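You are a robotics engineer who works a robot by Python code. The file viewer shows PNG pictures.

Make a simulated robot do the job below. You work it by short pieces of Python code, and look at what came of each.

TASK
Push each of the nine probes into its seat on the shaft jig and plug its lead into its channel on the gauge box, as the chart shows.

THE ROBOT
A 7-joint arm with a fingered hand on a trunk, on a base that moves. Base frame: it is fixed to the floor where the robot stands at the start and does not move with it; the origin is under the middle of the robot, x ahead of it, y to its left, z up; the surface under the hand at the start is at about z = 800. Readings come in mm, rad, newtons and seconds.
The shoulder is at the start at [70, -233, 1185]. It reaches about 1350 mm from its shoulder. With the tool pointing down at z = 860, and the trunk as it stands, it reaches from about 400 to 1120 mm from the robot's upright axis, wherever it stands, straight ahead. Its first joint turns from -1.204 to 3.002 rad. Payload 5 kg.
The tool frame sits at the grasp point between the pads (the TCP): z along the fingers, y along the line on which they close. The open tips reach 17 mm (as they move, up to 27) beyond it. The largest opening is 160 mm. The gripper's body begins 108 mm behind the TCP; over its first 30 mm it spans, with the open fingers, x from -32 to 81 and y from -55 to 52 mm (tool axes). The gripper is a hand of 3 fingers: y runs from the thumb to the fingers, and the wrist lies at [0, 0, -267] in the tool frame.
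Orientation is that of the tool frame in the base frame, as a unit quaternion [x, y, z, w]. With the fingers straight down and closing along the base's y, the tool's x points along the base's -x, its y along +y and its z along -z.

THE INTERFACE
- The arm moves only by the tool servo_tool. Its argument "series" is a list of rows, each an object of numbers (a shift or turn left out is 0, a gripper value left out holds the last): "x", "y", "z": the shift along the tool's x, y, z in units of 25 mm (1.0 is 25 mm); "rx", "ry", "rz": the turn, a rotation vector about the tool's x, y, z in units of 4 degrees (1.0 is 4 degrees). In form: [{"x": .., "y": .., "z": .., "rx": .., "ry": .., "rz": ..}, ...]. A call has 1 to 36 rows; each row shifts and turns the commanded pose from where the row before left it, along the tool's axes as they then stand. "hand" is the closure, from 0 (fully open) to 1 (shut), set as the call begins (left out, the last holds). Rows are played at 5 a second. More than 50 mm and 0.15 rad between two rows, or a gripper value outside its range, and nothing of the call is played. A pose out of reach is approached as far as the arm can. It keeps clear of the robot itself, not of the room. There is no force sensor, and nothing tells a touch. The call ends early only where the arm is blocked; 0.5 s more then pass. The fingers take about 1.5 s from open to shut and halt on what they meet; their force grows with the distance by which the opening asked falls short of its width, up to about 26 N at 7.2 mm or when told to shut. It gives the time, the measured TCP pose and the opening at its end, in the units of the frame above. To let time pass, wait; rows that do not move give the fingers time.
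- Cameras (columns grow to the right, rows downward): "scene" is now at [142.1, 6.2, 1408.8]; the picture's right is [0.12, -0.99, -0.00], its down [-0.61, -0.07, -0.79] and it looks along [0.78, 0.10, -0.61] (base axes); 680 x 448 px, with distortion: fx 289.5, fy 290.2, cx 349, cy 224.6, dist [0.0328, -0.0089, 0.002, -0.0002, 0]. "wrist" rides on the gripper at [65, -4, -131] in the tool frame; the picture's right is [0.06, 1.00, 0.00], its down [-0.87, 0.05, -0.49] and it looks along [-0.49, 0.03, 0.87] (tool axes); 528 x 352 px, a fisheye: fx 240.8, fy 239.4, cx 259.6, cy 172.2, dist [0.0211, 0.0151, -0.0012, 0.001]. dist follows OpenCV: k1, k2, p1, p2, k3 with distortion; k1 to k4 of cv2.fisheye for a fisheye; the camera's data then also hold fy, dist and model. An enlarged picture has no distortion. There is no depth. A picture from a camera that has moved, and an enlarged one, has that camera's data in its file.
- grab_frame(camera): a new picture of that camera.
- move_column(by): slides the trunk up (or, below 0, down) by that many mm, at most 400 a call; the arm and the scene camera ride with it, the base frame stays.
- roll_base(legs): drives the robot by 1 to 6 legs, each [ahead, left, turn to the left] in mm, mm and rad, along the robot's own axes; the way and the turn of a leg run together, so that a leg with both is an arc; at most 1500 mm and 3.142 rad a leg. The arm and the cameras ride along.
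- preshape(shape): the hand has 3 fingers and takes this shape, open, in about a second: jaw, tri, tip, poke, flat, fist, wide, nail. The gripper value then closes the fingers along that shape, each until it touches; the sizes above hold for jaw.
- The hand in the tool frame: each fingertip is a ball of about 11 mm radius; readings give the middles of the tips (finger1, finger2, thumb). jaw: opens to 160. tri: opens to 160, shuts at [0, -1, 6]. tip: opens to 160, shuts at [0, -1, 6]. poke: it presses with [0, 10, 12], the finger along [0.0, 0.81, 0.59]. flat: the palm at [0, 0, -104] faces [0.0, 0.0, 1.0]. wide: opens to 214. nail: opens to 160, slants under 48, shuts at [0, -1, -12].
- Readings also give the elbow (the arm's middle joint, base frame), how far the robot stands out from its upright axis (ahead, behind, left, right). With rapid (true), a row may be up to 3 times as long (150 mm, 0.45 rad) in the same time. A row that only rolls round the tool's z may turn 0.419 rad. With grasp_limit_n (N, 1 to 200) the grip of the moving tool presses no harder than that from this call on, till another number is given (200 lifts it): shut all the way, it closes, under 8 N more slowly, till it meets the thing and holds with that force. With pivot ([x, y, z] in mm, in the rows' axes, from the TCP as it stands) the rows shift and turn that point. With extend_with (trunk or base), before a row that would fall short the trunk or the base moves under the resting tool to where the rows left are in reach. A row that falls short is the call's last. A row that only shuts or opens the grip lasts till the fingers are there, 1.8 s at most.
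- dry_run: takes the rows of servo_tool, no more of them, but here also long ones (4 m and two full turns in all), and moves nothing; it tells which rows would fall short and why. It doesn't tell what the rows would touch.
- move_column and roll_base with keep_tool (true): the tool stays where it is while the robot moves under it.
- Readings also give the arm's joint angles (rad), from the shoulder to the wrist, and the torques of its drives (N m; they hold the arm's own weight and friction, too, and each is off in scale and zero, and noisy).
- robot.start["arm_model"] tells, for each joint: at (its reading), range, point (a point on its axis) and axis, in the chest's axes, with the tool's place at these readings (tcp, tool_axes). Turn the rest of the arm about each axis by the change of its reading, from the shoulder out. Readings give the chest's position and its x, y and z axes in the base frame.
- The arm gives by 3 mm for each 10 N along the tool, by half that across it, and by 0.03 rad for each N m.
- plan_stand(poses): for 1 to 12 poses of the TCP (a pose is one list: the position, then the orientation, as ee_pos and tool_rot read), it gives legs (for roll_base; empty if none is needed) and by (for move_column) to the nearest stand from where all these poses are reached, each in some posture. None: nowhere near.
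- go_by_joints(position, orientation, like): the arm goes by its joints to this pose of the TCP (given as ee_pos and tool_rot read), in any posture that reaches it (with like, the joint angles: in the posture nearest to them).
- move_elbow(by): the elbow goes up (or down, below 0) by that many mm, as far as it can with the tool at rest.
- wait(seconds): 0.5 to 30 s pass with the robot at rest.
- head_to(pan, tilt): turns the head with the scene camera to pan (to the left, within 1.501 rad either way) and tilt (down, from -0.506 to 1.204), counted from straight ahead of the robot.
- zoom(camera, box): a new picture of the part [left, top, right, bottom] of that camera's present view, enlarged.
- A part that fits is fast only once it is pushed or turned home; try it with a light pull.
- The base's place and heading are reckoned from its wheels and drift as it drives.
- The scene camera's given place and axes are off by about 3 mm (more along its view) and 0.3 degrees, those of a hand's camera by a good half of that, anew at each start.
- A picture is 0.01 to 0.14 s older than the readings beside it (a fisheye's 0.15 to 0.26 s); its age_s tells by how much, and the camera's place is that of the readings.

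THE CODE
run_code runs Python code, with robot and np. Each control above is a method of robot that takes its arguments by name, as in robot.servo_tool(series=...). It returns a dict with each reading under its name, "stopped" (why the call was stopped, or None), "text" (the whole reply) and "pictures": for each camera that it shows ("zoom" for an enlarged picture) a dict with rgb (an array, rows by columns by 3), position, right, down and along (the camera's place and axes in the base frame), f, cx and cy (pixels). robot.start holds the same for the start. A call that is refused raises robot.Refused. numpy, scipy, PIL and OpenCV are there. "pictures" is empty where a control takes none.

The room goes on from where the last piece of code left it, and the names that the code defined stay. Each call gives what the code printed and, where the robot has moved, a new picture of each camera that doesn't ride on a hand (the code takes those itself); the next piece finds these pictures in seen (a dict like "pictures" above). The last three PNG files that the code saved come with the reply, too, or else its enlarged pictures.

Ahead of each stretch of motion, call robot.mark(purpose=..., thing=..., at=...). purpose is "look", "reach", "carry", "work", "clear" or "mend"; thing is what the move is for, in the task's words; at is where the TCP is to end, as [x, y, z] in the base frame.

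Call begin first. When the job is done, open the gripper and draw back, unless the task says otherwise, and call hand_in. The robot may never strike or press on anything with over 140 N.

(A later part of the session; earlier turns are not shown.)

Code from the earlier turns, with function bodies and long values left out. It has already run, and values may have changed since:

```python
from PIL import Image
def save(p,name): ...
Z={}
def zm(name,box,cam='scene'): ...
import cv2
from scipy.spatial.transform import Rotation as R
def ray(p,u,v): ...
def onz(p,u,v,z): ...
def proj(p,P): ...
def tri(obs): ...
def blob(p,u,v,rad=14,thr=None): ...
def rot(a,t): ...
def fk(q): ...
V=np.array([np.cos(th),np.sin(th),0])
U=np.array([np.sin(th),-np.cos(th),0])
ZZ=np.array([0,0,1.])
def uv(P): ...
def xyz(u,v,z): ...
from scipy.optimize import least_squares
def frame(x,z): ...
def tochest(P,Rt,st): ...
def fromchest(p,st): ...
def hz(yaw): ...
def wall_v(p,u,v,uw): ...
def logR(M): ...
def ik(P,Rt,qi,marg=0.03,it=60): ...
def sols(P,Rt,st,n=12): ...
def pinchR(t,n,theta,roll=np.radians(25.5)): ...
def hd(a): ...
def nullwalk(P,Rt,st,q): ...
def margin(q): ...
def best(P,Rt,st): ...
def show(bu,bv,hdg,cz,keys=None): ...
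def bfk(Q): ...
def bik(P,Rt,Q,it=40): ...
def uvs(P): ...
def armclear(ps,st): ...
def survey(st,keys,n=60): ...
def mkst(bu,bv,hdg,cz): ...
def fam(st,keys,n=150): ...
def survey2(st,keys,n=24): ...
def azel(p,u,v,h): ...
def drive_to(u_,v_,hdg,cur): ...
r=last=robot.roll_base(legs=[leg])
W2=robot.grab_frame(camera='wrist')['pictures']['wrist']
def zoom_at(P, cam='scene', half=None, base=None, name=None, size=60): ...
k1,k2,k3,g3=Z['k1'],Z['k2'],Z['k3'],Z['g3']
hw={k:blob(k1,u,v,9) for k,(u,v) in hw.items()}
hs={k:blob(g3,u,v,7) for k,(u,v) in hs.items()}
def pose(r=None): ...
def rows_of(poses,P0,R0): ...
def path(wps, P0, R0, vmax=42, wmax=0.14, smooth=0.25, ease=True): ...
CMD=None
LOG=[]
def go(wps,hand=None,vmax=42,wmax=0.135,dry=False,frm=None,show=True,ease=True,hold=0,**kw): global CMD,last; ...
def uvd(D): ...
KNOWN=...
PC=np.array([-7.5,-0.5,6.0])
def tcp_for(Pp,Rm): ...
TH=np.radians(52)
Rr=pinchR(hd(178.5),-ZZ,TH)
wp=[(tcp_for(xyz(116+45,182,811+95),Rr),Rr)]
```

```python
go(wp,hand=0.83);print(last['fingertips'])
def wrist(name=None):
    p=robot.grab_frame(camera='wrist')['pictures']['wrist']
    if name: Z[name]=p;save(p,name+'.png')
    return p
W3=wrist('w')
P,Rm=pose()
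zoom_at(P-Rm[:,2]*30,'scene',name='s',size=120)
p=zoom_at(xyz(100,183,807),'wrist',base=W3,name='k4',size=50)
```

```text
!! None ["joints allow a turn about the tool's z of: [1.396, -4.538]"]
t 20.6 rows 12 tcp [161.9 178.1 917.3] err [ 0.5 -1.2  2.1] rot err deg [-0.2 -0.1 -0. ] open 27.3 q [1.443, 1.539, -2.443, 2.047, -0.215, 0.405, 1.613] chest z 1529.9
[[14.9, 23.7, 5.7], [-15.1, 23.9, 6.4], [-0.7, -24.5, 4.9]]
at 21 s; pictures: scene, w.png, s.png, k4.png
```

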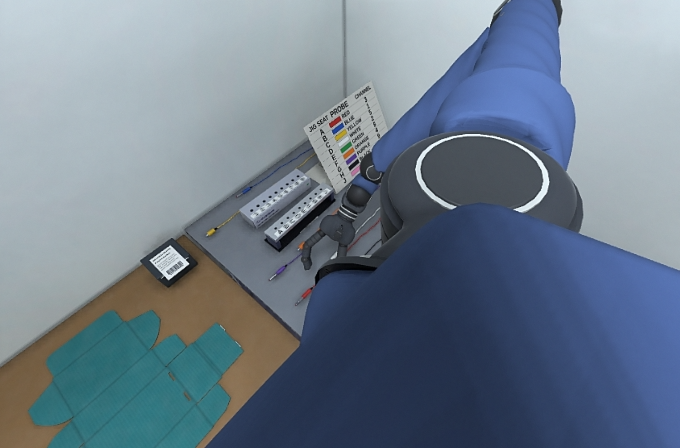

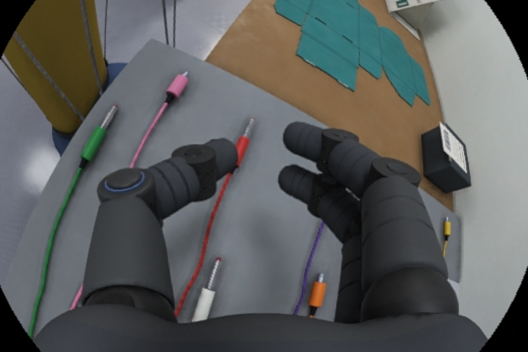

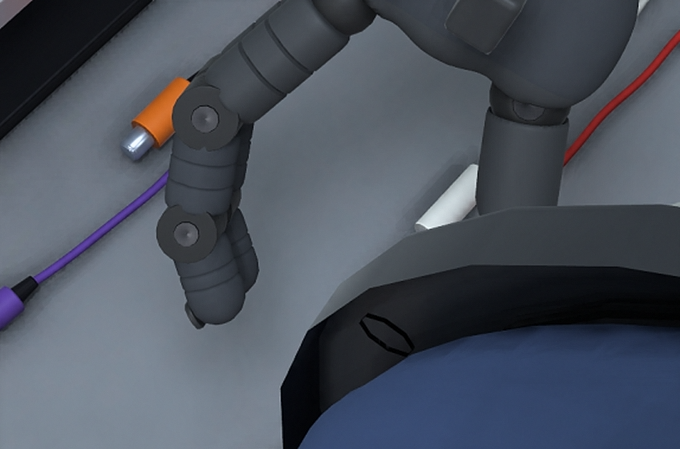

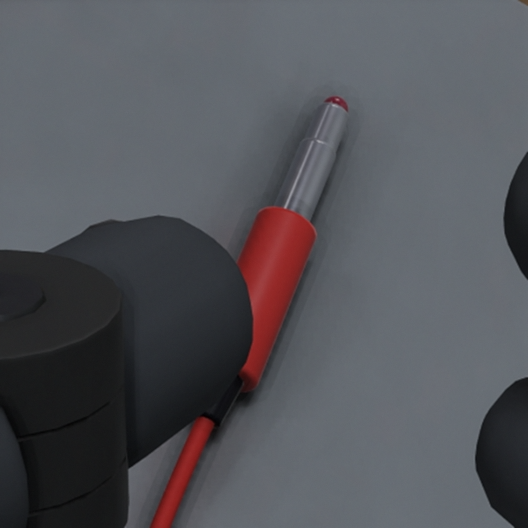

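```python
KNOWN.add("joints allow a turn about the tool's z of")
k4=Z['k4']
X,res=tri([(k2,351.5,325.5),(k4,335.5,108)]);print('ball',uv(X),res)
X2,res=tri([(k2,131,335),(k4,208,416)]);print('relief end',uv(X2),res,np.linalg.norm(X-X2))
X3,res=tri([(k2,266,330),(k4,286,226)]);print('body front',uv(X3),res)
p=zoom_at(xyz(238,212,807),'wrist',base=W3,name='k5',size=60)
p=zoom_at(xyz(50,80,807),'wrist',base=W3,name='k6',size=60)
p=zoom_at(xyz(316,490,860),'scene',name='g4',size=200)
np.set_printoptions(precision=4);P,Rm=pose()
print(Rm.T@(W3['position']-P),[Rm.T@W3[k] for k in ('right','down','along')]);np.set_printoptions(precision=1)
```

```text
ball [ 59.2 183.2 809.4] [0.38, 0.38]
relief end [134.7 181.2 809.6] [0.8, 0.8] 75.5578536650856
body front [ 86.6 182.9 803.8] [0.11, 0.11]
[  63.8449   -4.3651 -130.6889] [array([0.0631, 0.998 , 0.0018]), array([-0.8702,  0.056 , -0.4893]), array([-0.4884,  0.0294,  0.8721])]
at 21 s; pictures: k5.png, k6.png, g4.png
```

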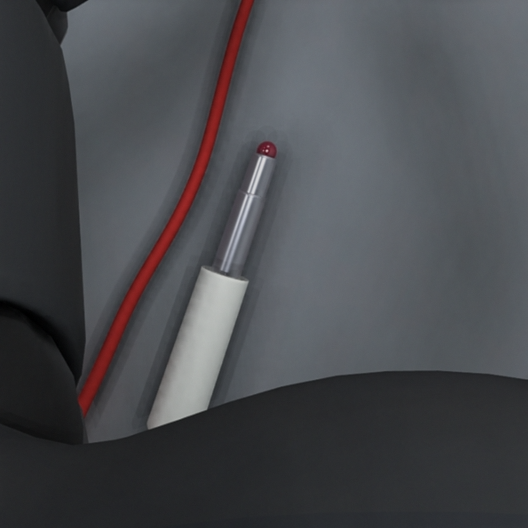

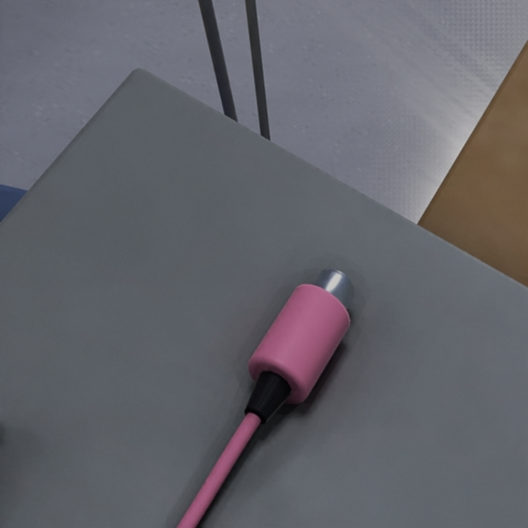

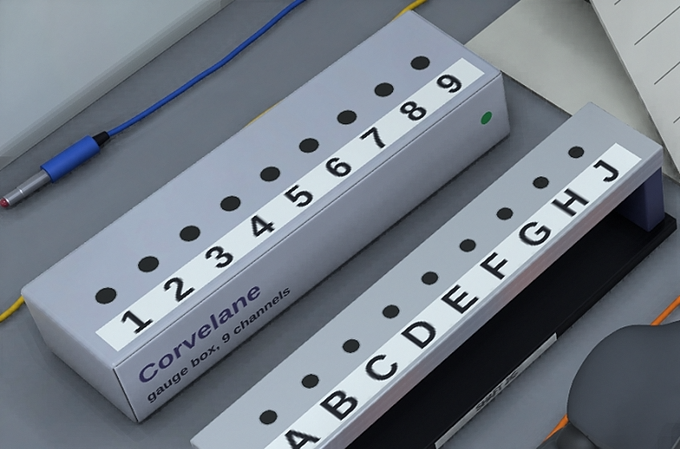

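```python
def circ_sphere(p,C,r,n=48):
    d_=C-p['position'];D=np.linalg.norm(d_);d_=d_/D;a_=np.cross(d_,p['down']);a_/=np.linalg.norm(a_);b_=np.cross(d_,a_)
    rr=r*np.sqrt(1-r*r/D/D);C2=C-d_*r*r/D;t=np.linspace(0,2*np.pi,n)
    return proj(p,C2+rr*(np.outer(np.cos(t),a_)+np.outer(np.sin(t),b_)))
def draw(p,curves,name,col=(0,255,0),gam=1.0,sc=1):
    im=np.ascontiguousarray((255*(p['rgb']/255.)**gam).astype(np.uint8))
    if sc!=1: im=cv2.resize(im,None,fx=sc,fy=sc,interpolation=cv2.INTER_CUBIC)
    for c in curves:
        cc=col
        if isinstance(c,tuple): c,cc=c
        c=(np.array(c)+0.5)*sc-0.5
        cv2.polylines(im,[np.round(c*16).astype(np.int32).reshape(-1,1,2)],False,cc,1,cv2.LINE_AA,4)
    Image.fromarray(im).save(name+'.png')
def tips(r=None):
    r=r or last;P,Rm=pose(r);return [P+Rm@np.array(f) for f in r['fingertips']]
P,Rm=pose()
pt=zoom_at(P+Rm[:,2]*5,'wrist',base=W3,size=48)
draw(pt,[circ_sphere(pt,c,11) for c in tips()],'o',gam=0.7,sc=2)
```

```text
at 21 s; pictures: o.png
```

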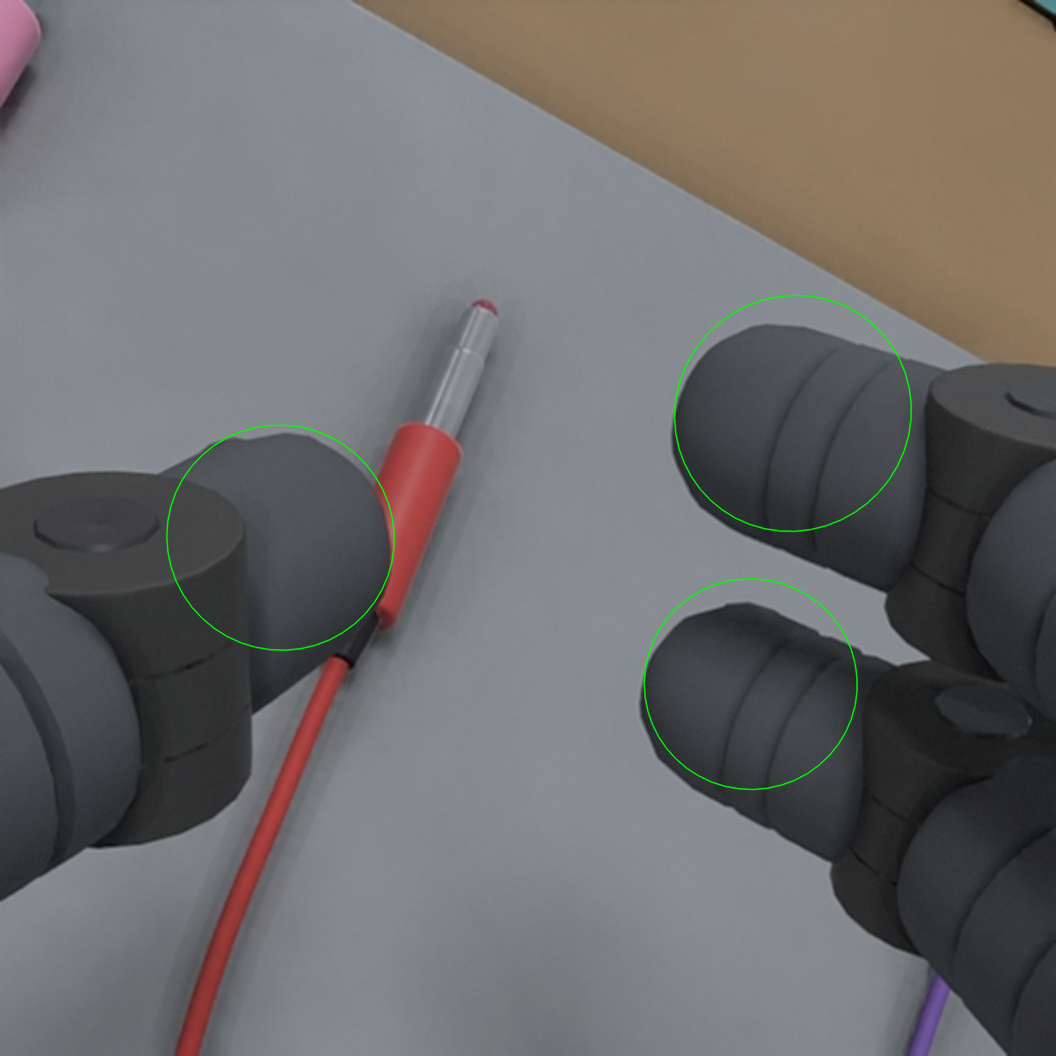

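```python
ROLL=np.radians(26.5)
Rr=pinchR(hd(178.5),-ZZ,TH,ROLL)
Pp=xyz(116.5,181.7,813.5)
go([(tcp_for(Pp+ZZ*28+U*3,Rr),Rr),(tcp_for(Pp,Rr),Rr)],hand=0.88,vmax=25)
print([uv(t) for t in tips()],last['fingertips'],last['joint torques'])
W4=wrist('w');P,Rm=pose()
pt=zoom_at(P+Rm[:,2]*15,'wrist',base=W4,size=55,name='k7')
```

```text
t 22.3 rows 6 tcp [117.1 177.9 825.8] err [ 0.3 -0.9  3.1] rot err deg [ 0.2 -0.2 -0.2] open 19.7 q [0.993, 1.349, -2.161, 1.934, -0.017, 0.346, 1.613] chest z 1529.0
[array([ 99.1, 189.8, 839.5]), array([115.9, 202.6, 819. ]), array([118.4, 158.3, 814.9])] [[14.6, 20.1, 6.2], [-14.8, 20.2, 5.8], [0.1, -21.8, 5.2]] [16.36, 17.57, 8.85, 7.23, 1.27, 0.85, 0.43]
at 22 s; pictures: scene, w.png, k7.png
```

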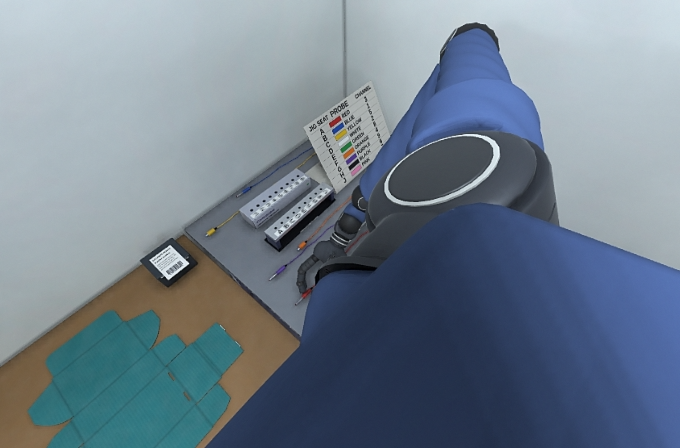

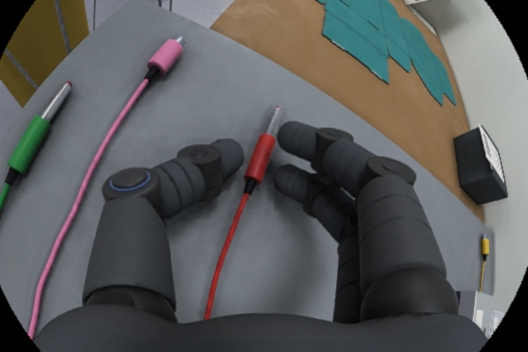

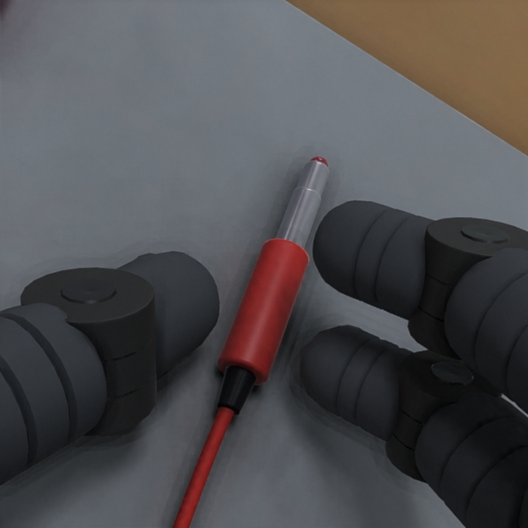

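```python
k7=Z['k7']
PROBE=[(-32,0.1),(-31.3,1.8),(-29.5,2.7),(-28.5,2.7),(-28.5,3.4),(-19,3.4),(-19,3.9),(0,3.9),(0,6.5),(36,6.5),(36,4),(46,2.8)]
def model_curves(p,F,t,prof,rings=()):
    # F: centre of the body's front face, t: unit vector toward the tip; s runs toward the lead
    o=p['position'];d_=F-o;side=np.cross(t,d_);side/=np.linalg.norm(side);up=np.cross(side,t)
    cs=[proj(p,[F-t*s+sg*side*r_ for s,r_ in prof]) for sg in (1,-1)]
    a_=np.linspace(0,2*np.pi,40)
    for s,r_ in rings: cs.append(proj(p,F-t*s+r_*(np.outer(np.cos(a_),side)+np.outer(np.sin(a_),up))))
    return cs
X,res=tri([(k2,351.5,325.5),(k4,335.5,108),(k7,318.5,165)]);print('ball',uv(X),res)
X2,res=tri([(k2,131,335),(k4,208,416),(k7,229,407)]);print('relief end',uv(X2),res,np.linalg.norm(X-X2))
t=(X-X2)/np.linalg.norm(X-X2);F=X-t*29.3
ims=[]
for p in (k2,k4,k7):
    draw(p,model_curves(p,F,t,PROBE,[(0,6.5),(36,6.5)])+[circ_sphere(p,X,2.7)],'o',gam=0.8,sc=2);im=np.array(Image.open('o.png'))
    c=proj(p,F-t*7)[0]*2;ims.append(im[max(0,int(c[1])-350):int(c[1])+350,max(0,int(c[0])-260):int(c[0])+260])
h=min(i.shape[0] for i in ims);Image.fromarray(np.concatenate([i[:h] for i in ims],1)).save('o.png')
```

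```text
ball [ 58.9 183.8 807.8] [0.3, 1.13, 1.4]
relief end [135.5 181.2 811.4] [0.62, 1.03, 0.42] 76.76483452627991
at 22 s; pictures: o.png
```

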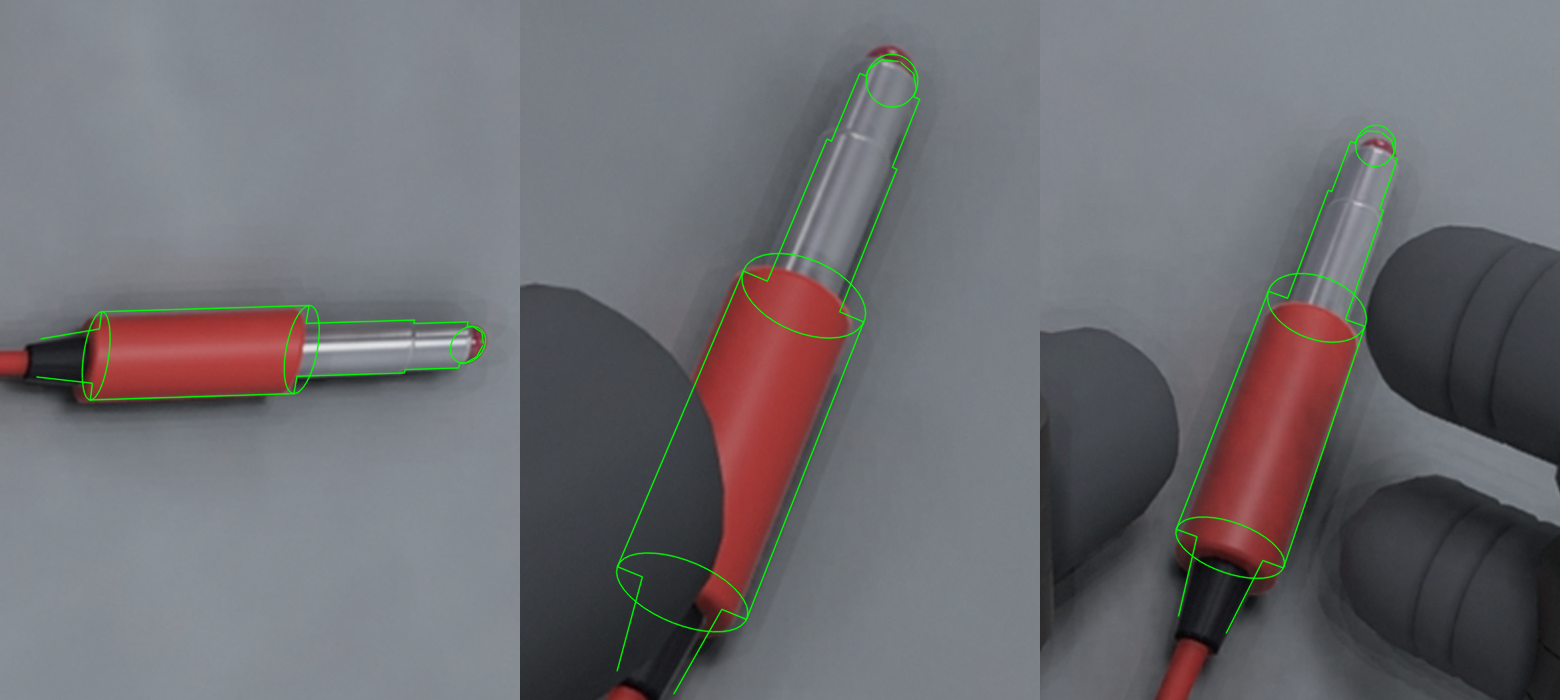

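```python
def rel(d_uvz,hand=None,rotv=None,pivot=None,**kw):
    P0,R0=CMD if CMD is not None else pose()
    D=d_uvz[0]*U+d_uvz[1]*V+d_uvz[2]*ZZ;R1=R0;P1=P0+D
    if rotv is not None:
        dR=R.from_rotvec(rotv).as_matrix();R1=dR@R0
        if pivot is not None:
            Pm,_=pose();off=Pm-np.array(pivot);P1=P1+dR@off-off
    return go([(P1,R1)],hand=hand,**kw)
rel([0,0.5,-5],vmax=6,ease=False)
print([uv(t) for t in tips()],last['fingertips'],last['joint torques'])
W5=wrist();P,Rm=pose()
pt=zoom_at(P+Rm[:,2]*15,'wrist',base=W5,size=55,name='k8')
```

```text
t 22.9 rows 1 tcp [116.9 177.3 823.7] err [ 0.1 -2.   6. ] rot err deg [0.2 0.1 0.1] open 19.7 q [0.99, 1.344, -2.159, 1.925, -0.017, 0.354, 1.618] chest z 1528.3
[array([ 98.8, 189.3, 837.3]), array([115.6, 202. , 816.8]), array([118.2, 160.1, 814.1])] [[14.6, 20.1, 6.2], [-14.8, 20.2, 5.8], [-0.1, -19.2, 4.5]] [15.3, 18.01, 8.7, 2.74, 0.95, -1.26, 0.25]
at 23 s; pictures: scene, k8.png
```

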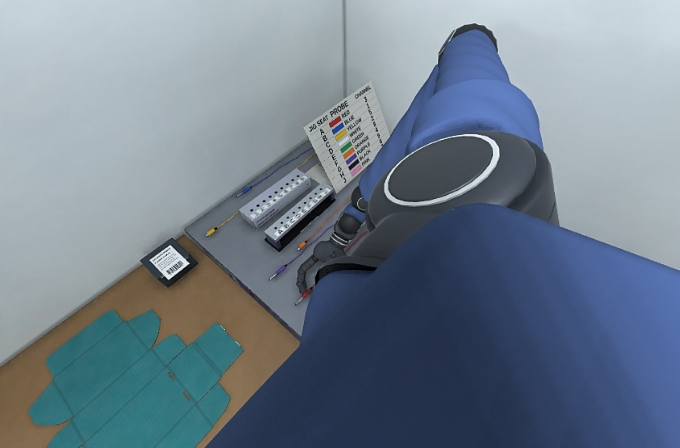

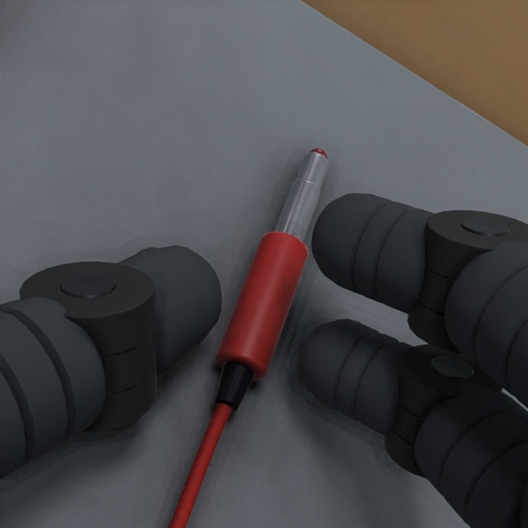

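```python
def grip(h,n=1,**kw):
    global last
    last=robot.servo_tool(series=[dict(x=0.0)]*n,hand=float(h),**kw)
    print('t',last['clock'],'open',last['opening'],last['fingertips'],'tcp',uv(last['ee_pos']),'tq',last['joint torques'],last['stopped'])
grip(1.0)
print([uv(t) for t in tips()])
W6=wrist();P,Rm=pose()
pt=zoom_at(P+Rm[:,2]*15,'wrist',base=W6,size=55,name='k9')
```

```text
t 24.0 open 0.1 [[14.8, 6.9, 5.9], [-14.5, 12.6, 7.3], [0.4, -10.9, 5.4]] tcp [119.1 179.2 823.8] tq [11.86, 16.26, 5.83, 5.87, -0.07, -0.13, 0.58] None
[array([104.4, 179.2, 833.1]), array([118.4, 197.1, 813.7]), array([117.3, 169.4, 816.8])]
at 24 s; pictures: scene, k9.png
```

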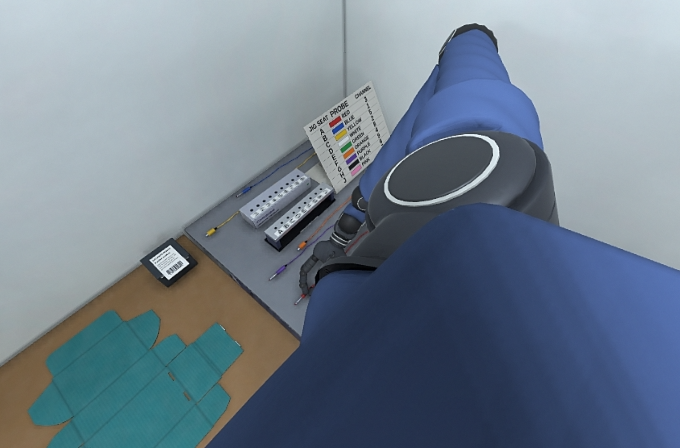

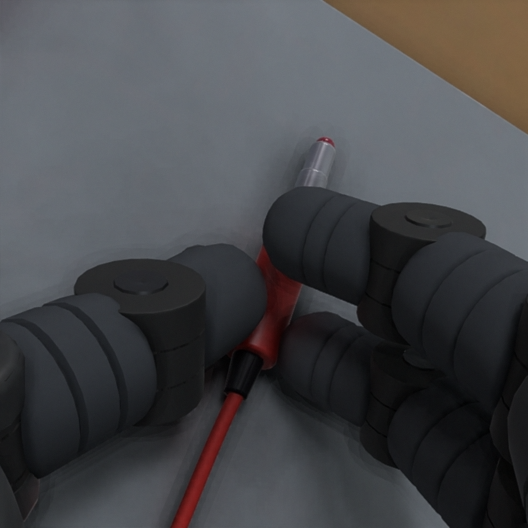

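```python
robot.mark(purpose='carry',thing='red probe',at=xyz(200,419,900).round().tolist())
rel([0,0,45],vmax=12)
print([uv(t) for t in tips()],last['fingertips'],last['joint torques'])
W7=wrist('w');P,Rm=pose()
pt=zoom_at(P+Rm[:,2]*15,'wrist',base=W7,size=55,name='k10')
ps=zoom_at(P+Rm[:,2]*15,'scene',size=110,name='s10')
```

```text
t 25.8 rows 6 tcp [118.1 178.7 865.3] err [ 1.2 -0.6  2.6] rot err deg [-0.1 -0.2  0.1] open 0.1 q [1.03, 1.415, -2.124, 2.005, -0.098, 0.33, 1.614] chest z 1529.1
[array([105.3, 175.3, 874.7]), array([121.9, 189.8, 853.7]), array([118.1, 175.3, 863.3])] [[15.3, 3.5, 4.2], [-15.1, 4.9, 4.4], [0.1, -3.8, 1.2]] [13.65, 16.0, 9.81, 7.87, 1.45, 1.22, 0.44]
at 26 s; pictures: scene, w.png, k10.png, s10.png
```

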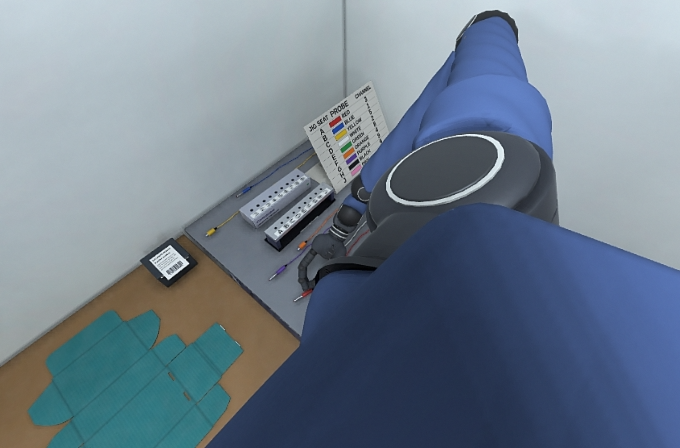

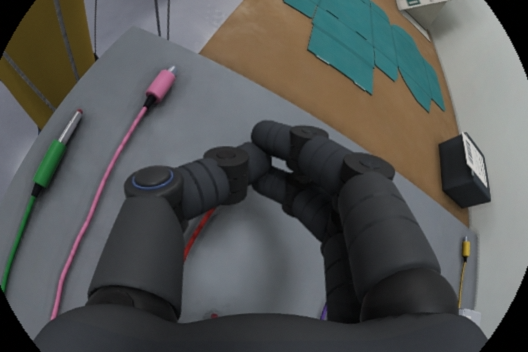

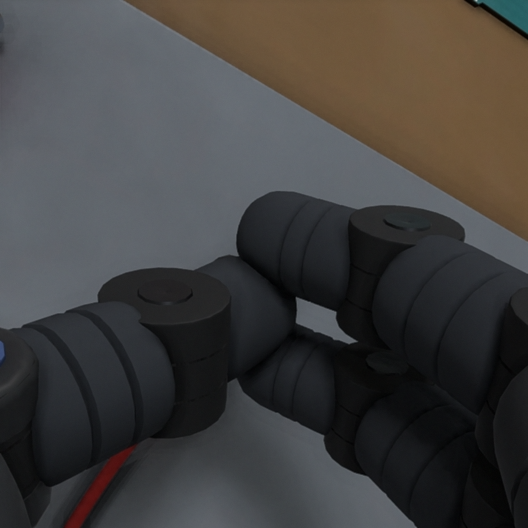

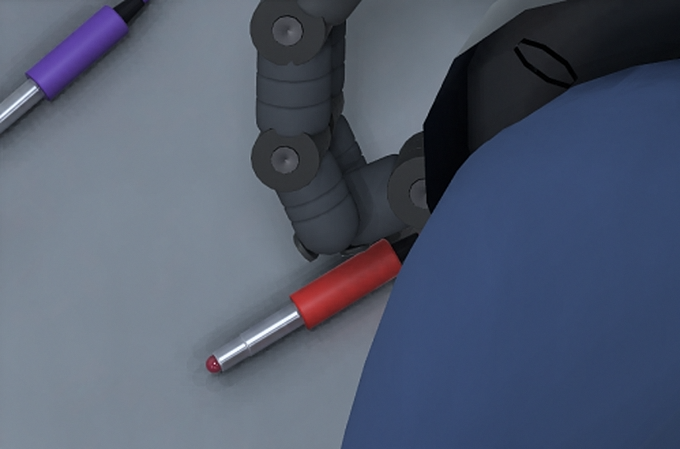

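```python
s10=Z['s10'];ZT=803.0
b1,b2=onz(s10,216,362,ZT+6.2),onz(s10,393,254,ZT+6.2);print(uv(b1),uv(b2),np.degrees(np.arctan2(*uvd(b1-b2)[[1,0]])))
print('first place by scene camera',uv(onz(Z['s'],0,0,809)))
robot.mark(purpose='mend',thing='red probe',at=(b2+ZZ*5).round().tolist())
ROLL=np.radians(29.5)
t=(b1-b2)/np.linalg.norm(b1-b2)
Rr=pinchR(t,-ZZ,TH,ROLL)
go([(tcp_for(b2+t*6+ZZ*26,Rr),Rr)],hand=0.88,vmax=20)
W8=wrist();P,Rm=pose()
pt=zoom_at(P+Rm[:,2]*15-ZZ*12,'wrist',base=W8,size=55,name='k11');print(last['joint torques'],last['fingertips'])
```

```text
[ 59.3 198.8 809.2] [122.1 179.7 809.2] 163.05253631779868
first place by scene camera [220.6 422.2 809. ]
t 27.0 rows 4 tcp [117.  176.6 846.7] err [ 1.1 -1.6  2.5] rot err deg [-0.1 -0.2  0.2] open 19.2 q [0.899, 1.41, -2.14, 2.04, 0.187, 0.173, 1.689] chest z 1529.1
[11.6, 20.85, 7.45, 9.55, 1.71, 1.06, 0.45] [[14.8, 20.4, 5.6], [-14.7, 19.3, 6.5], [0.5, -20.6, 5.3]]
at 27 s; pictures: scene, k11.png
```

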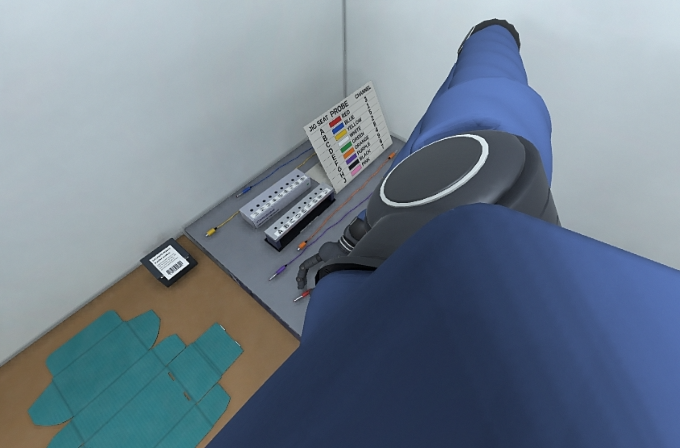

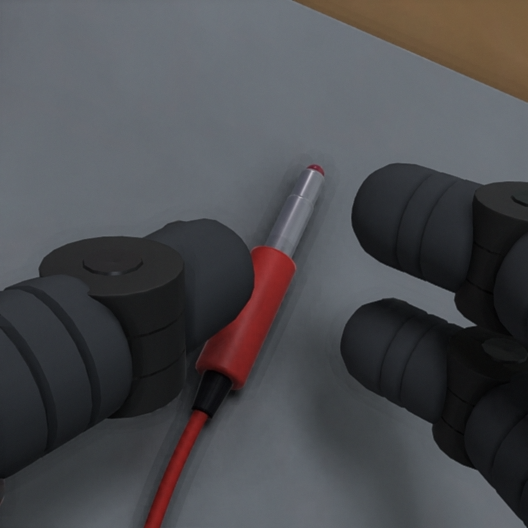

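```python
h3=Z['h3'];print(h3['f'])
def prof_pts(p,pts,z):
    Q=np.array([onz(p,u,v,z) for u,v in pts]);return np.linalg.norm(Q-Q[0],axis=1),(Q.mean(0)-p['position'])@p['along']/p['f']
print(prof_pts(h3,[(299,293),(312,292),(350,289),(421,282),(556,272),(592,268)],809.2))
print(prof_pts(h3,[(57,154),(93,152),(200,147),(241,145)],811.2))
im=cv2.resize(h3['rgb'][100:320,40:620],None,fx=2.5,fy=2.5,interpolation=cv2.INTER_CUBIC);Image.fromarray(im).save('o.png')
im=cv2.resize(Z['k6']['rgb'][250:450,200:400],None,fx=4,fy=4,interpolation=cv2.INTER_CUBIC);Image.fromarray(im).save('o2.png')
```

```text
2486.5
(array([ 0. ,  3.5, 13.7, 32.8, 69.5, 79.3]), np.float64(0.2744800222764786))
(array([ 0. , 10.2, 40.5, 52.1]), np.float64(0.28753816991565584))
at 27 s; pictures: o.png, o2.png
```

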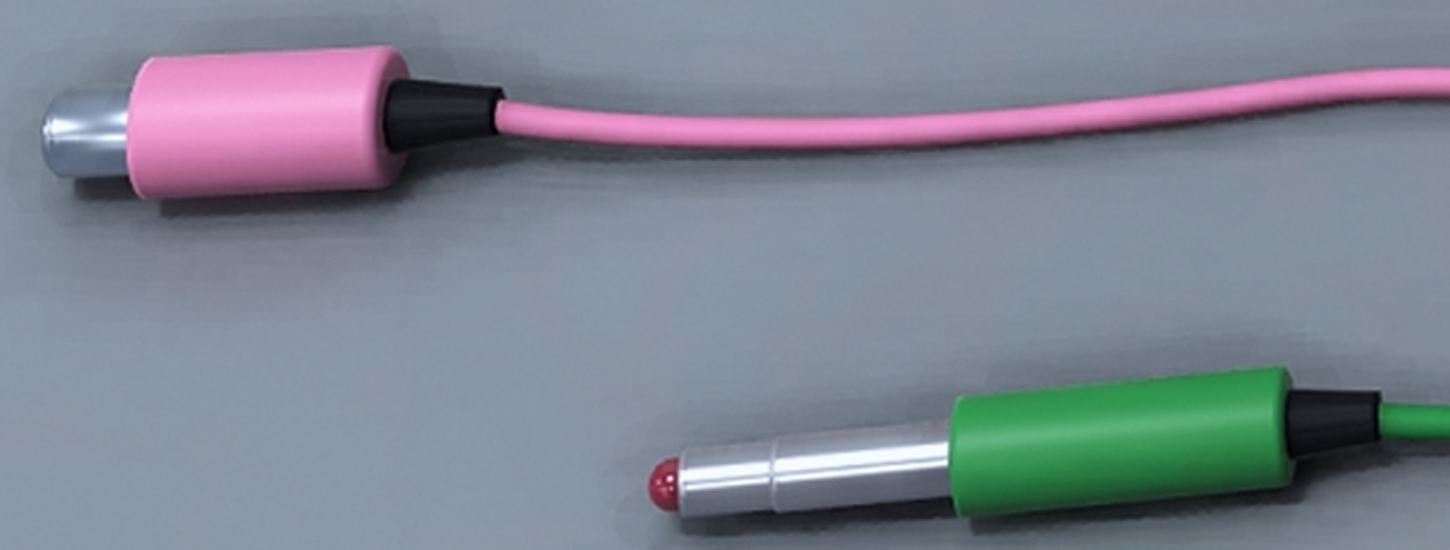

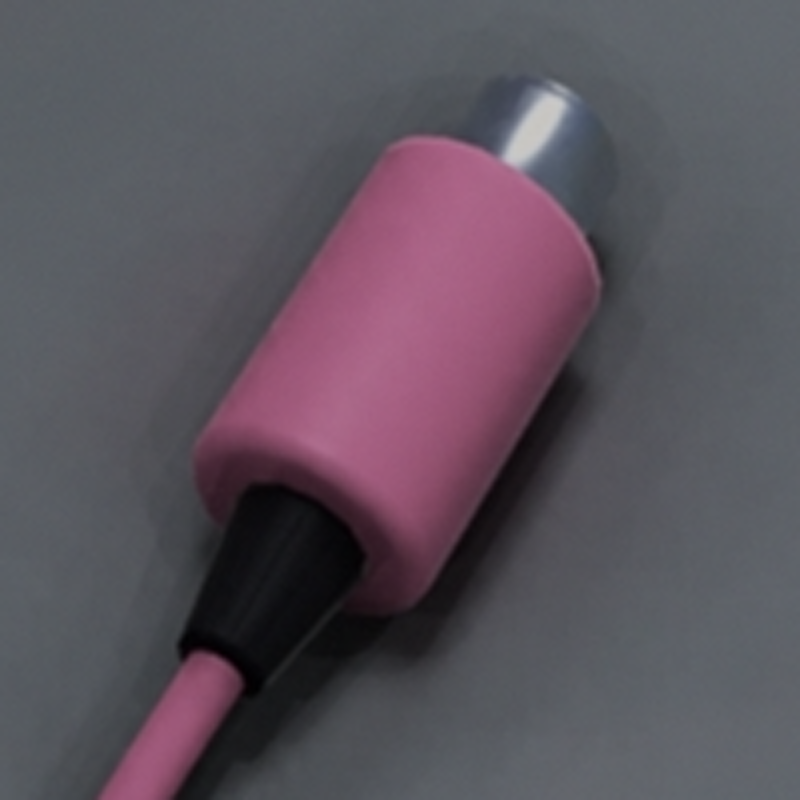

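```python
from scipy.ndimage import map_coordinates, gaussian_filter
from scipy.spatial import ConvexHull
KIND={'probe':dict(r=6.3,L=36,tip=33,fil=1.0,rs=4.0,prof=[(-29.5,3.7),(-19,3.7),(-19,4),(0,4),(0,6.3),(36,6.3),(36,3.6),(46,2.8)],rel=(46,2.8)),
      'plug':dict(r=8.0,L=29,tip=11,fil=1.8,rs=5.0,prof=[(-11,3.3),(-10.3,4.4),(-8.8,5),(0,5),(0,8),(29,8),(29,4.3),(41,2.8)],rel=(41,2.8))}
def basis(t):
    a_=np.cross(t,[0.3,0.5,0.81]);a_/=np.linalg.norm(a_);return a_,np.cross(t,a_)
def overlay(p,F,t,kind):
    K=KIND[kind];cs=model_curves(p,F,t,K['prof'],[(0,K['r']),(K['L']-K['fil']*.5,K['r']-K['fil']*.15)]+([(-10.3,4.4)] if kind=='plug' else []))
    if kind=='probe': cs.append(circ_sphere(p,F+t*30.2,2.8))
    return cs
def outline_samples(p,F,t,kind):
    # returns (s, r, angle, part) of points on the visible outline, and their picture normals
    K=KIND[kind];a_,b_=basis(t);ang=np.linspace(0,2*np.pi,72,endpoint=False);out=[]
    def hullpts(rings,part,step):
        S_=np.array([(s,r_,x) for s,r_ in rings for x in ang])
        X=F-np.outer(S_[:,0],t)+S_[:,1:2]*(np.outer(np.cos(S_[:,2]),a_)+np.outer(np.sin(S_[:,2]),b_))
        px=proj(p,X);h=ConvexHull(px).vertices;res=[]
        for i,j in zip(h,np.roll(h,-1)):
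            d_=px[j]-px[i];l=np.linalg.norm(d_)
            if l<1e-6: continue
            n=np.array([d_[1],-d_[0]])/l
            for w in (np.arange(max(1,int(l/step)))+.5)/max(1,int(l/step)):
                Xi=X[i]*(1-w)+X[j]*w-F;res.append((-(Xi@t),Xi@a_,Xi@b_,n[0],n[1],part))
        return res,px[h]
    sc=p['f']/np.linalg.norm(F-p['position']);step=max(2,sc*0.8)
    body,bh=hullpts([(0,K['r']),(K['L']-K['fil'],K['r']),(K['L']-K['fil']*.3,K['r']-K['fil']*.3),(K['L'],K['r']-K['fil'])],0,step)
    if kind=='probe':
        st_,sh=hullpts([(-19,4),(0,4)],1,step);s2,sh2=hullpts([(-29.5,3.7),(-19,3.7)],1,step)
        bl,_=hullpts([(-30.2-2.8*np.sin(x),2.8*np.cos(x)) for x in np.linspace(0,1.5,7)],2,step)
        st_=[x for x in st_ if -18<x[0]<-1]+[x for x in s2 if -28.5<x[0]<-20]+[x for x in bl if x[0]<-30.4 and cv2.pointPolygonTest(sh2.astype(np.float32),tuple(map(float,proj(p,F-x[0]*t+x[1]*a_+x[2]*b_)[0])),True)<-1]
    else:
        st_,sh=hullpts([(-11,3.3),(-10.3,4.4),(-8.8,5),(0,5)],1,step);st_=[x for x in st_ if x[0]<-1]
    rl,rh=hullpts([(K['L'],K['prof'][-2][1]),K['rel']],3,step);rl=[x for x in rl if K['L']+1.5<x[0]<K['rel'][0]-0.5]
    def outside(L_,hull,m=1.5): return [x for x in L_ if cv2.pointPolygonTest(hull.astype(np.float32),tuple(map(float,proj(p,F-x[0]*t+x[1]*a_+x[2]*b_)[0])),True)<-m]
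    behind=(p['position']-F)@t<0
    body=outside(body,rh) if behind else outside(body,sh)
    return np.array(body+outside(st_,bh)+outside(rl,bh))
def finger_mask(p,r=None,grow=1.0):
    r=r or last;P,Rm=pose(r);m=np.zeros(p['rgb'].shape[:2],np.uint8);dep=np.full(m.shape,1e9,np.float32)
    for f,sg in zip(r['fingertips'],(1,1,-1)):
        f=np.array(f);chain=[(f,10.5),(f+[0,sg*15,-20],14),(f+[0,sg*32,-52],17),(np.array([f[0],sg*35,-120]),17)]
        for (A,ra),(B,rb) in zip(chain,chain[1:]):
            for w in np.linspace(0,1,10):
                C=P+Rm@(A*(1-w)+B*w)
                if (C-p['position'])@p['along']<30: continue
                mm=np.zeros_like(m);cv2.fillConvexPoly(mm,np.clip(circ_sphere(p,C,ra*(1-w)+rb*w+grow,24),-3000,3000).astype(np.int32),1)
                dep[mm>0]=np.minimum(dep[mm>0],np.linalg.norm(C-p['position']))
    return dep
def fit(ims,F,t,kind,flat=None,masks=None,prior=None,rngs=(2.5,1.5,0.9,0.6),name='o',rd=None,W=None,quiet=False):
    F=np.array(F,float);t=np.array(t,float);t/=np.linalg.norm(t);Fi,ti=F.copy(),t.copy()
    G=[gaussian_filter(p['rgb'].astype(float),(0.8,0.8,0)) for p in ims]
    for rg in rngs:
        a_,b_=basis(t);obs=[]
        for k,p in enumerate(ims):
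            S_=outline_samples(p,F,t,kind);X=F-np.outer(S_[:,0],t)+np.outer(S_[:,1],a_)+np.outer(S_[:,2],b_);px=proj(p,X);n=S_[:,3:5]
            sc=p['f']/((F-p['position'])@p['along']);m=max(2.5,rg*sc);ts=np.arange(-m-1,m+1.01,0.25)
            xs=px[:,None,0]+n[:,None,0]*ts;ys=px[:,None,1]+n[:,None,1]*ts
            C=np.stack([map_coordinates(G[k][...,c_],[ys,xs],order=1,mode='nearest') for c_ in range(3)],-1)
            dC=C[:,8:]-C[:,:-8];dm=dC.mean(-1,keepdims=True);g=np.sqrt(dm[...,0]**2+6*((dC-dm)**2).mean(-1))
            g*=np.exp(-0.5*(ts[4:-4]/(1.2*m))**2);j=g.argmax(1);gm=g.max(1);off=ts[4:-4][j]
            H_,W_=G[k].shape[:2];ok=(gm>5)&(j>0)&(j<g.shape[1]-1)&(px[:,0]>3)&(px[:,0]<W_-4)&(px[:,1]>3)&(px[:,1]<H_-4)
            if masks and masks[k] is not None:
                ok&=masks[k][np.clip(px[:,1].astype(int),0,H_-1),np.clip(px[:,0].astype(int),0,W_-1)]>np.linalg.norm(X-p['position'],axis=1)+3
            w=np.clip(gm/25,0.2,1)*np.array([1,0.6,1,0.5])[S_[:,5].astype(int)]*(W[k] if W else 1)
            obs.append((p,S_[ok],(px+n*off[:,None])[ok],w[ok],sc))
        def unpack(x):
            dR=R.from_rotvec(a_*x[3]/30+b_*x[4]/30).as_matrix();return F+x[:3],dR@t,dR@a_,dR@b_
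        def res(x):
            F2,t2,a2,b2=unpack(x);out=[]
            for p,S_,q,w,sc in obs:
                if not len(S_): continue
                e=((proj(p,F2-np.outer(S_[:,0],t2)+np.outer(S_[:,1],a2)+np.outer(S_[:,2],b2))-q)*S_[:,3:5]).sum(1)/sc
                out.append(w*np.sign(e)*np.sqrt(np.log1p((e/(0.25*rg+0.1))**2))*(0.25*rg+0.1))
            out.append(0.02*(F2-Fi));out.append(0.02*30*(t2-ti))
            if flat is not None: out.append([30*(F2[2]-flat),30*30*t2[2]])
            if prior is not None: out.append(prior(F2,t2))
            return np.concatenate(out)
        s=least_squares(res,np.zeros(5));F,t,_,_=unpack(s.x)
    tiles=[]
    for p,S_,q,w,sc in obs:
        z_=max(1,min(4,int(round(8/sc))));c=proj(p,F-t*(KIND[kind]['L']-KIND[kind]['tip'])/2)[0]
        draw(p,overlay(p,F,t,kind)+[(np.array([x,x+.3]),(255,255,0)) for x in q[::2]],'_t',gam=0.8,sc=z_);im=np.array(Image.open('_t.png'))
        im=cv2.copyMakeBorder(im,330,330,330,330,cv2.BORDER_CONSTANT);cx_,cy_=(np.clip(c,0,[p['rgb'].shape[1]-1,p['rgb'].shape[0]-1])*z_+330).astype(int);tiles.append(im[cy_-320:cy_+320,cx_-300:cx_+300])
    import os;os.remove('_t.png')
    if name: Image.fromarray(np.concatenate(tiles,1)).save(name+'.png')
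    if not quiet: print('fit F',uv(F),'t',np.round(uvd(t),3).tolist(),'yaw %.1f'%np.degrees(np.arctan2(t@V,t@U)),'n',[len(o[1]) for o in obs],'rms %.2f'%np.sqrt(np.mean(s.fun**2)))
    return F,t
def guess(p,tip,rear,kind,z=None):
    K=KIND[kind];z=z or ZT+K['r'];A,B=onz(p,*tip,z),onz(p,*rear,z);t=(A-B)/np.linalg.norm(A-B);return B+t*K['rel'][0],t
k11=Z['k11'];F,t=guess(k11,(317,165),(202,413),'probe')
F,t=fit([k11],F,t,'probe',flat=ZT+6.3,masks=[finger_mask(k11)])
F2,t2=guess(k2,(361,325),(131,335),'probe');fit([k2,k4,k7],F2,t2,'probe',name='o2')
for p in (k2,k4,k7): fit([p],F2,t2,'probe',flat=ZT+6.3,name=None)
```

```text
fit F [ 94.7 186.3 809.3] t [-0.95, 0.312, -0.0] yaw 161.8 n [182] rms 0.08
fit F [ 90.3 183.  808.6] t [-0.997, 0.025, -0.066] yaw 178.5 n [260, 104, 168] rms 0.15
fit F [ 89.9 183.  809.3] t [-1.0, 0.024, 0.0] yaw 178.6 n [275] rms 0.10
fit F [ 89.7 181.9 809.3] t [-1.0, 0.029, 0.0] yaw 178.4 n [185] rms 0.08
fit F [ 92.3 183.2 809.3] t [-1.0, 0.029, -0.0] yaw 178.3 n [222] rms 0.13
at 27 s; pictures: o.png, o2.png
```

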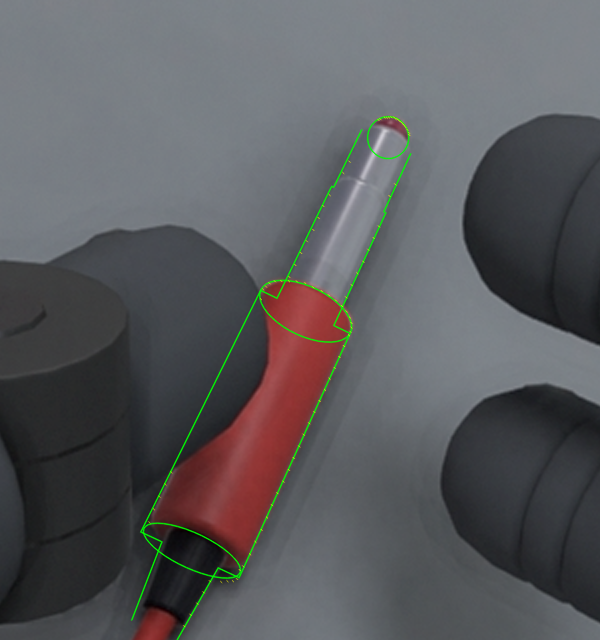

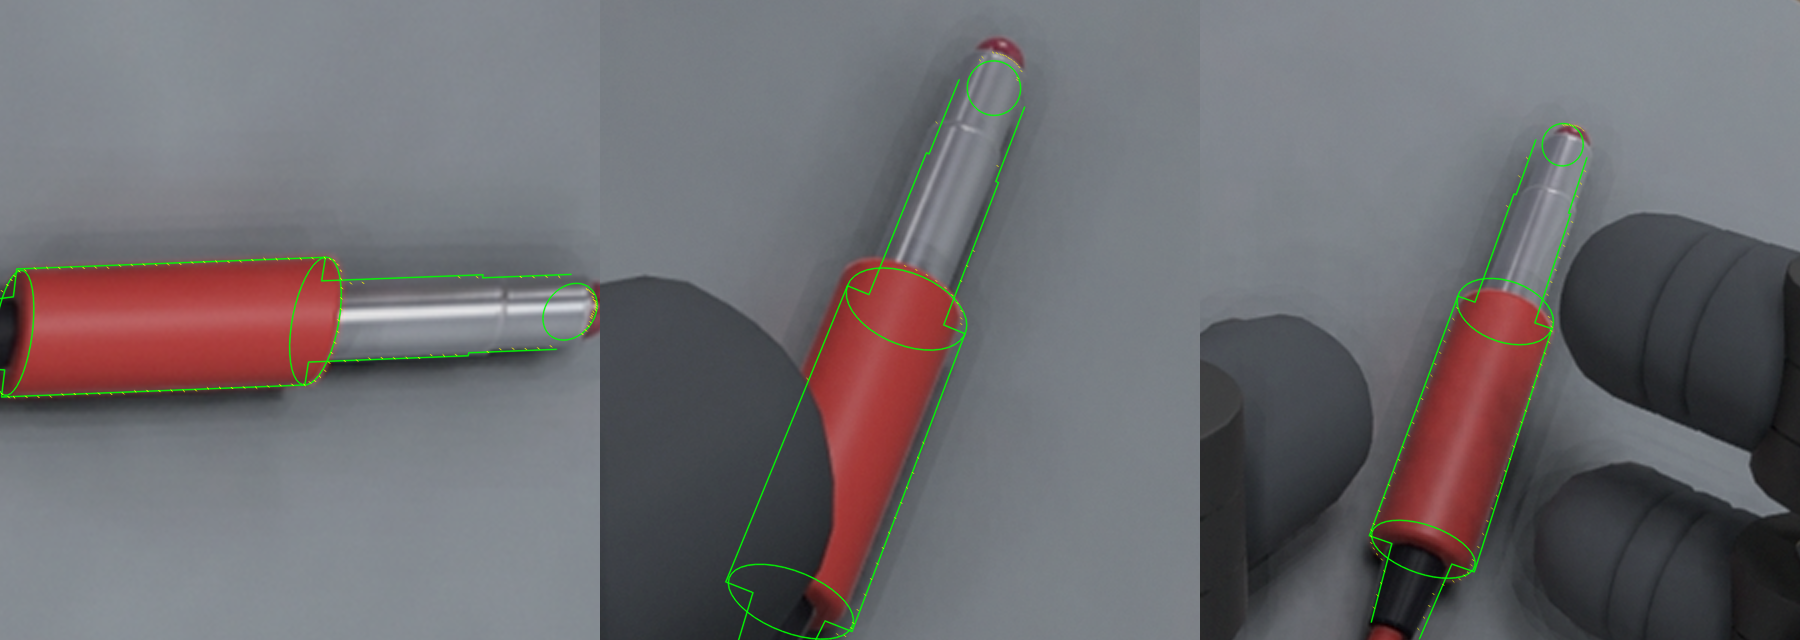

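```python
print(k11['position'],k11['age_s'],last['ee_pos'],last['tool_rot'])
last=robot.wait(seconds=0.5);print(last['ee_pos'],last['tool_rot'],last['joint torques'],last['fingertips'])
W8=wrist();P,Rm=pose()
k12=zoom_at(P+Rm[:,2]*15-ZZ*12,'wrist',base=W8,size=55);print(k12['position'],k12['cx'],k12['cy'],k11['cx'],k11['cy'])
F,t=fit([k12],F,t,'probe',flat=ZT+6.3,masks=[finger_mask(k12)],name=None)
sp=zoom_at(F,'scene',size=70);print(sp['f'])
fit([sp],F,t,'probe',flat=ZT+6.3,rngs=(5,3,1.5,1),name='o')
```

```text
[612.6 234.5 969. ] 0.209 [654.6, 298.3, 846.7] [0.496, 0.75, 0.391, -0.197]
[654.4, 298.2, 846.8] [0.496, 0.75, 0.391, -0.197] [12.12, 20.89, 7.84, 9.45, 1.77, 1.08, 0.48] [[14.8, 20.4, 5.6], [-14.7, 19.3, 6.5], [0.5, -20.6, 5.3]]
[612.3 234.4 969. ] 298.2 323.7 298.2 323.7
fit F [ 95.7 185.7 809.3] t [-0.953, 0.303, -0.0] yaw 162.3 n [158] rms 0.09
4625.8
fit F [ 97.3 187.9 809.3] t [-0.914, 0.406, 0.0] yaw 156.0 n [120] rms 0.24
at 27 s; pictures: scene, o.png
```

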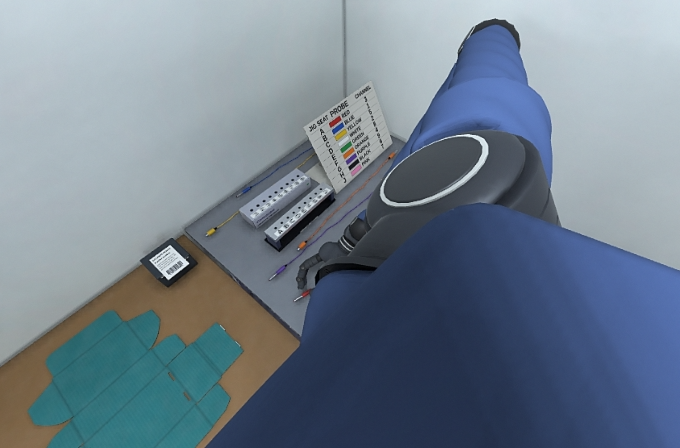

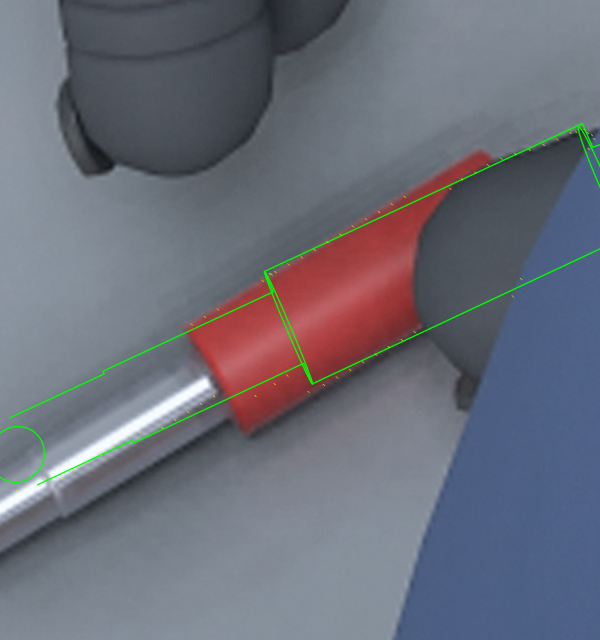

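```python
def bias():
    P,Rm=pose();return P-CMD[0]
PC=np.array([-7.4,-0.35,5.7])
Rr=pinchR(t,-ZZ,TH,ROLL);B=bias();print(uvd(B))
Pp=F-t*28;Pp[2]=813.3
go([(tcp_for(Pp+ZZ*14,Rr)-B,Rr),(tcp_for(Pp,Rr)-B,Rr)],hand=0.915,vmax=12,hold=1)
print([uv(x) for x in tips()],last['fingertips'],last['joint torques'])
grip(1.0,grasp_limit_n=6)
print([uv(x) for x in tips()])
W6=wrist();P,Rm=pose()
pt=zoom_at(P+Rm[:,2]*15,'wrist',base=W6,size=55,name='k9')
sp=zoom_at(F-t*15+np.array([0,8,0]),'scene',size=70,name='s')
```

```text
[ 1.1 -1.8  2.6]
t 28.9 rows 5 tcp [121.6 173.7 823.7] err [ 0.9 -2.   4.2] rot err deg [ 0.2  0.2 -0. ] open 13.3 q [0.855, 1.377, -2.142, 1.993, 0.241, 0.187, 1.702] chest z 1529.6
[array([105.8, 187.3, 836.8]), array([125.9, 195.4, 816. ]), array([119.1, 159.5, 814.9])] [[15.3, 17.9, 7.1], [-14.8, 16.9, 6.6], [-0.1, -16.5, 3.9]] [13.01, 22.27, 7.23, 6.22, 1.25, -0.16, 0.43]
t 29.8 open 3.7 [[15.3, 7.8, 5.1], [-15.3, 12.7, 6.7], [0.0, -12.0, 4.7]] tcp [120.3 174.1 821.1] tq [11.83, 20.66, 7.27, 8.48, 1.66, 1.0, 0.48] None
[array([106.2, 177.9, 831.5]), array([125.1, 192.1, 811.4]), array([117.1, 164.2, 813.6])]
at 30 s; pictures: scene, k9.png, s.png
```

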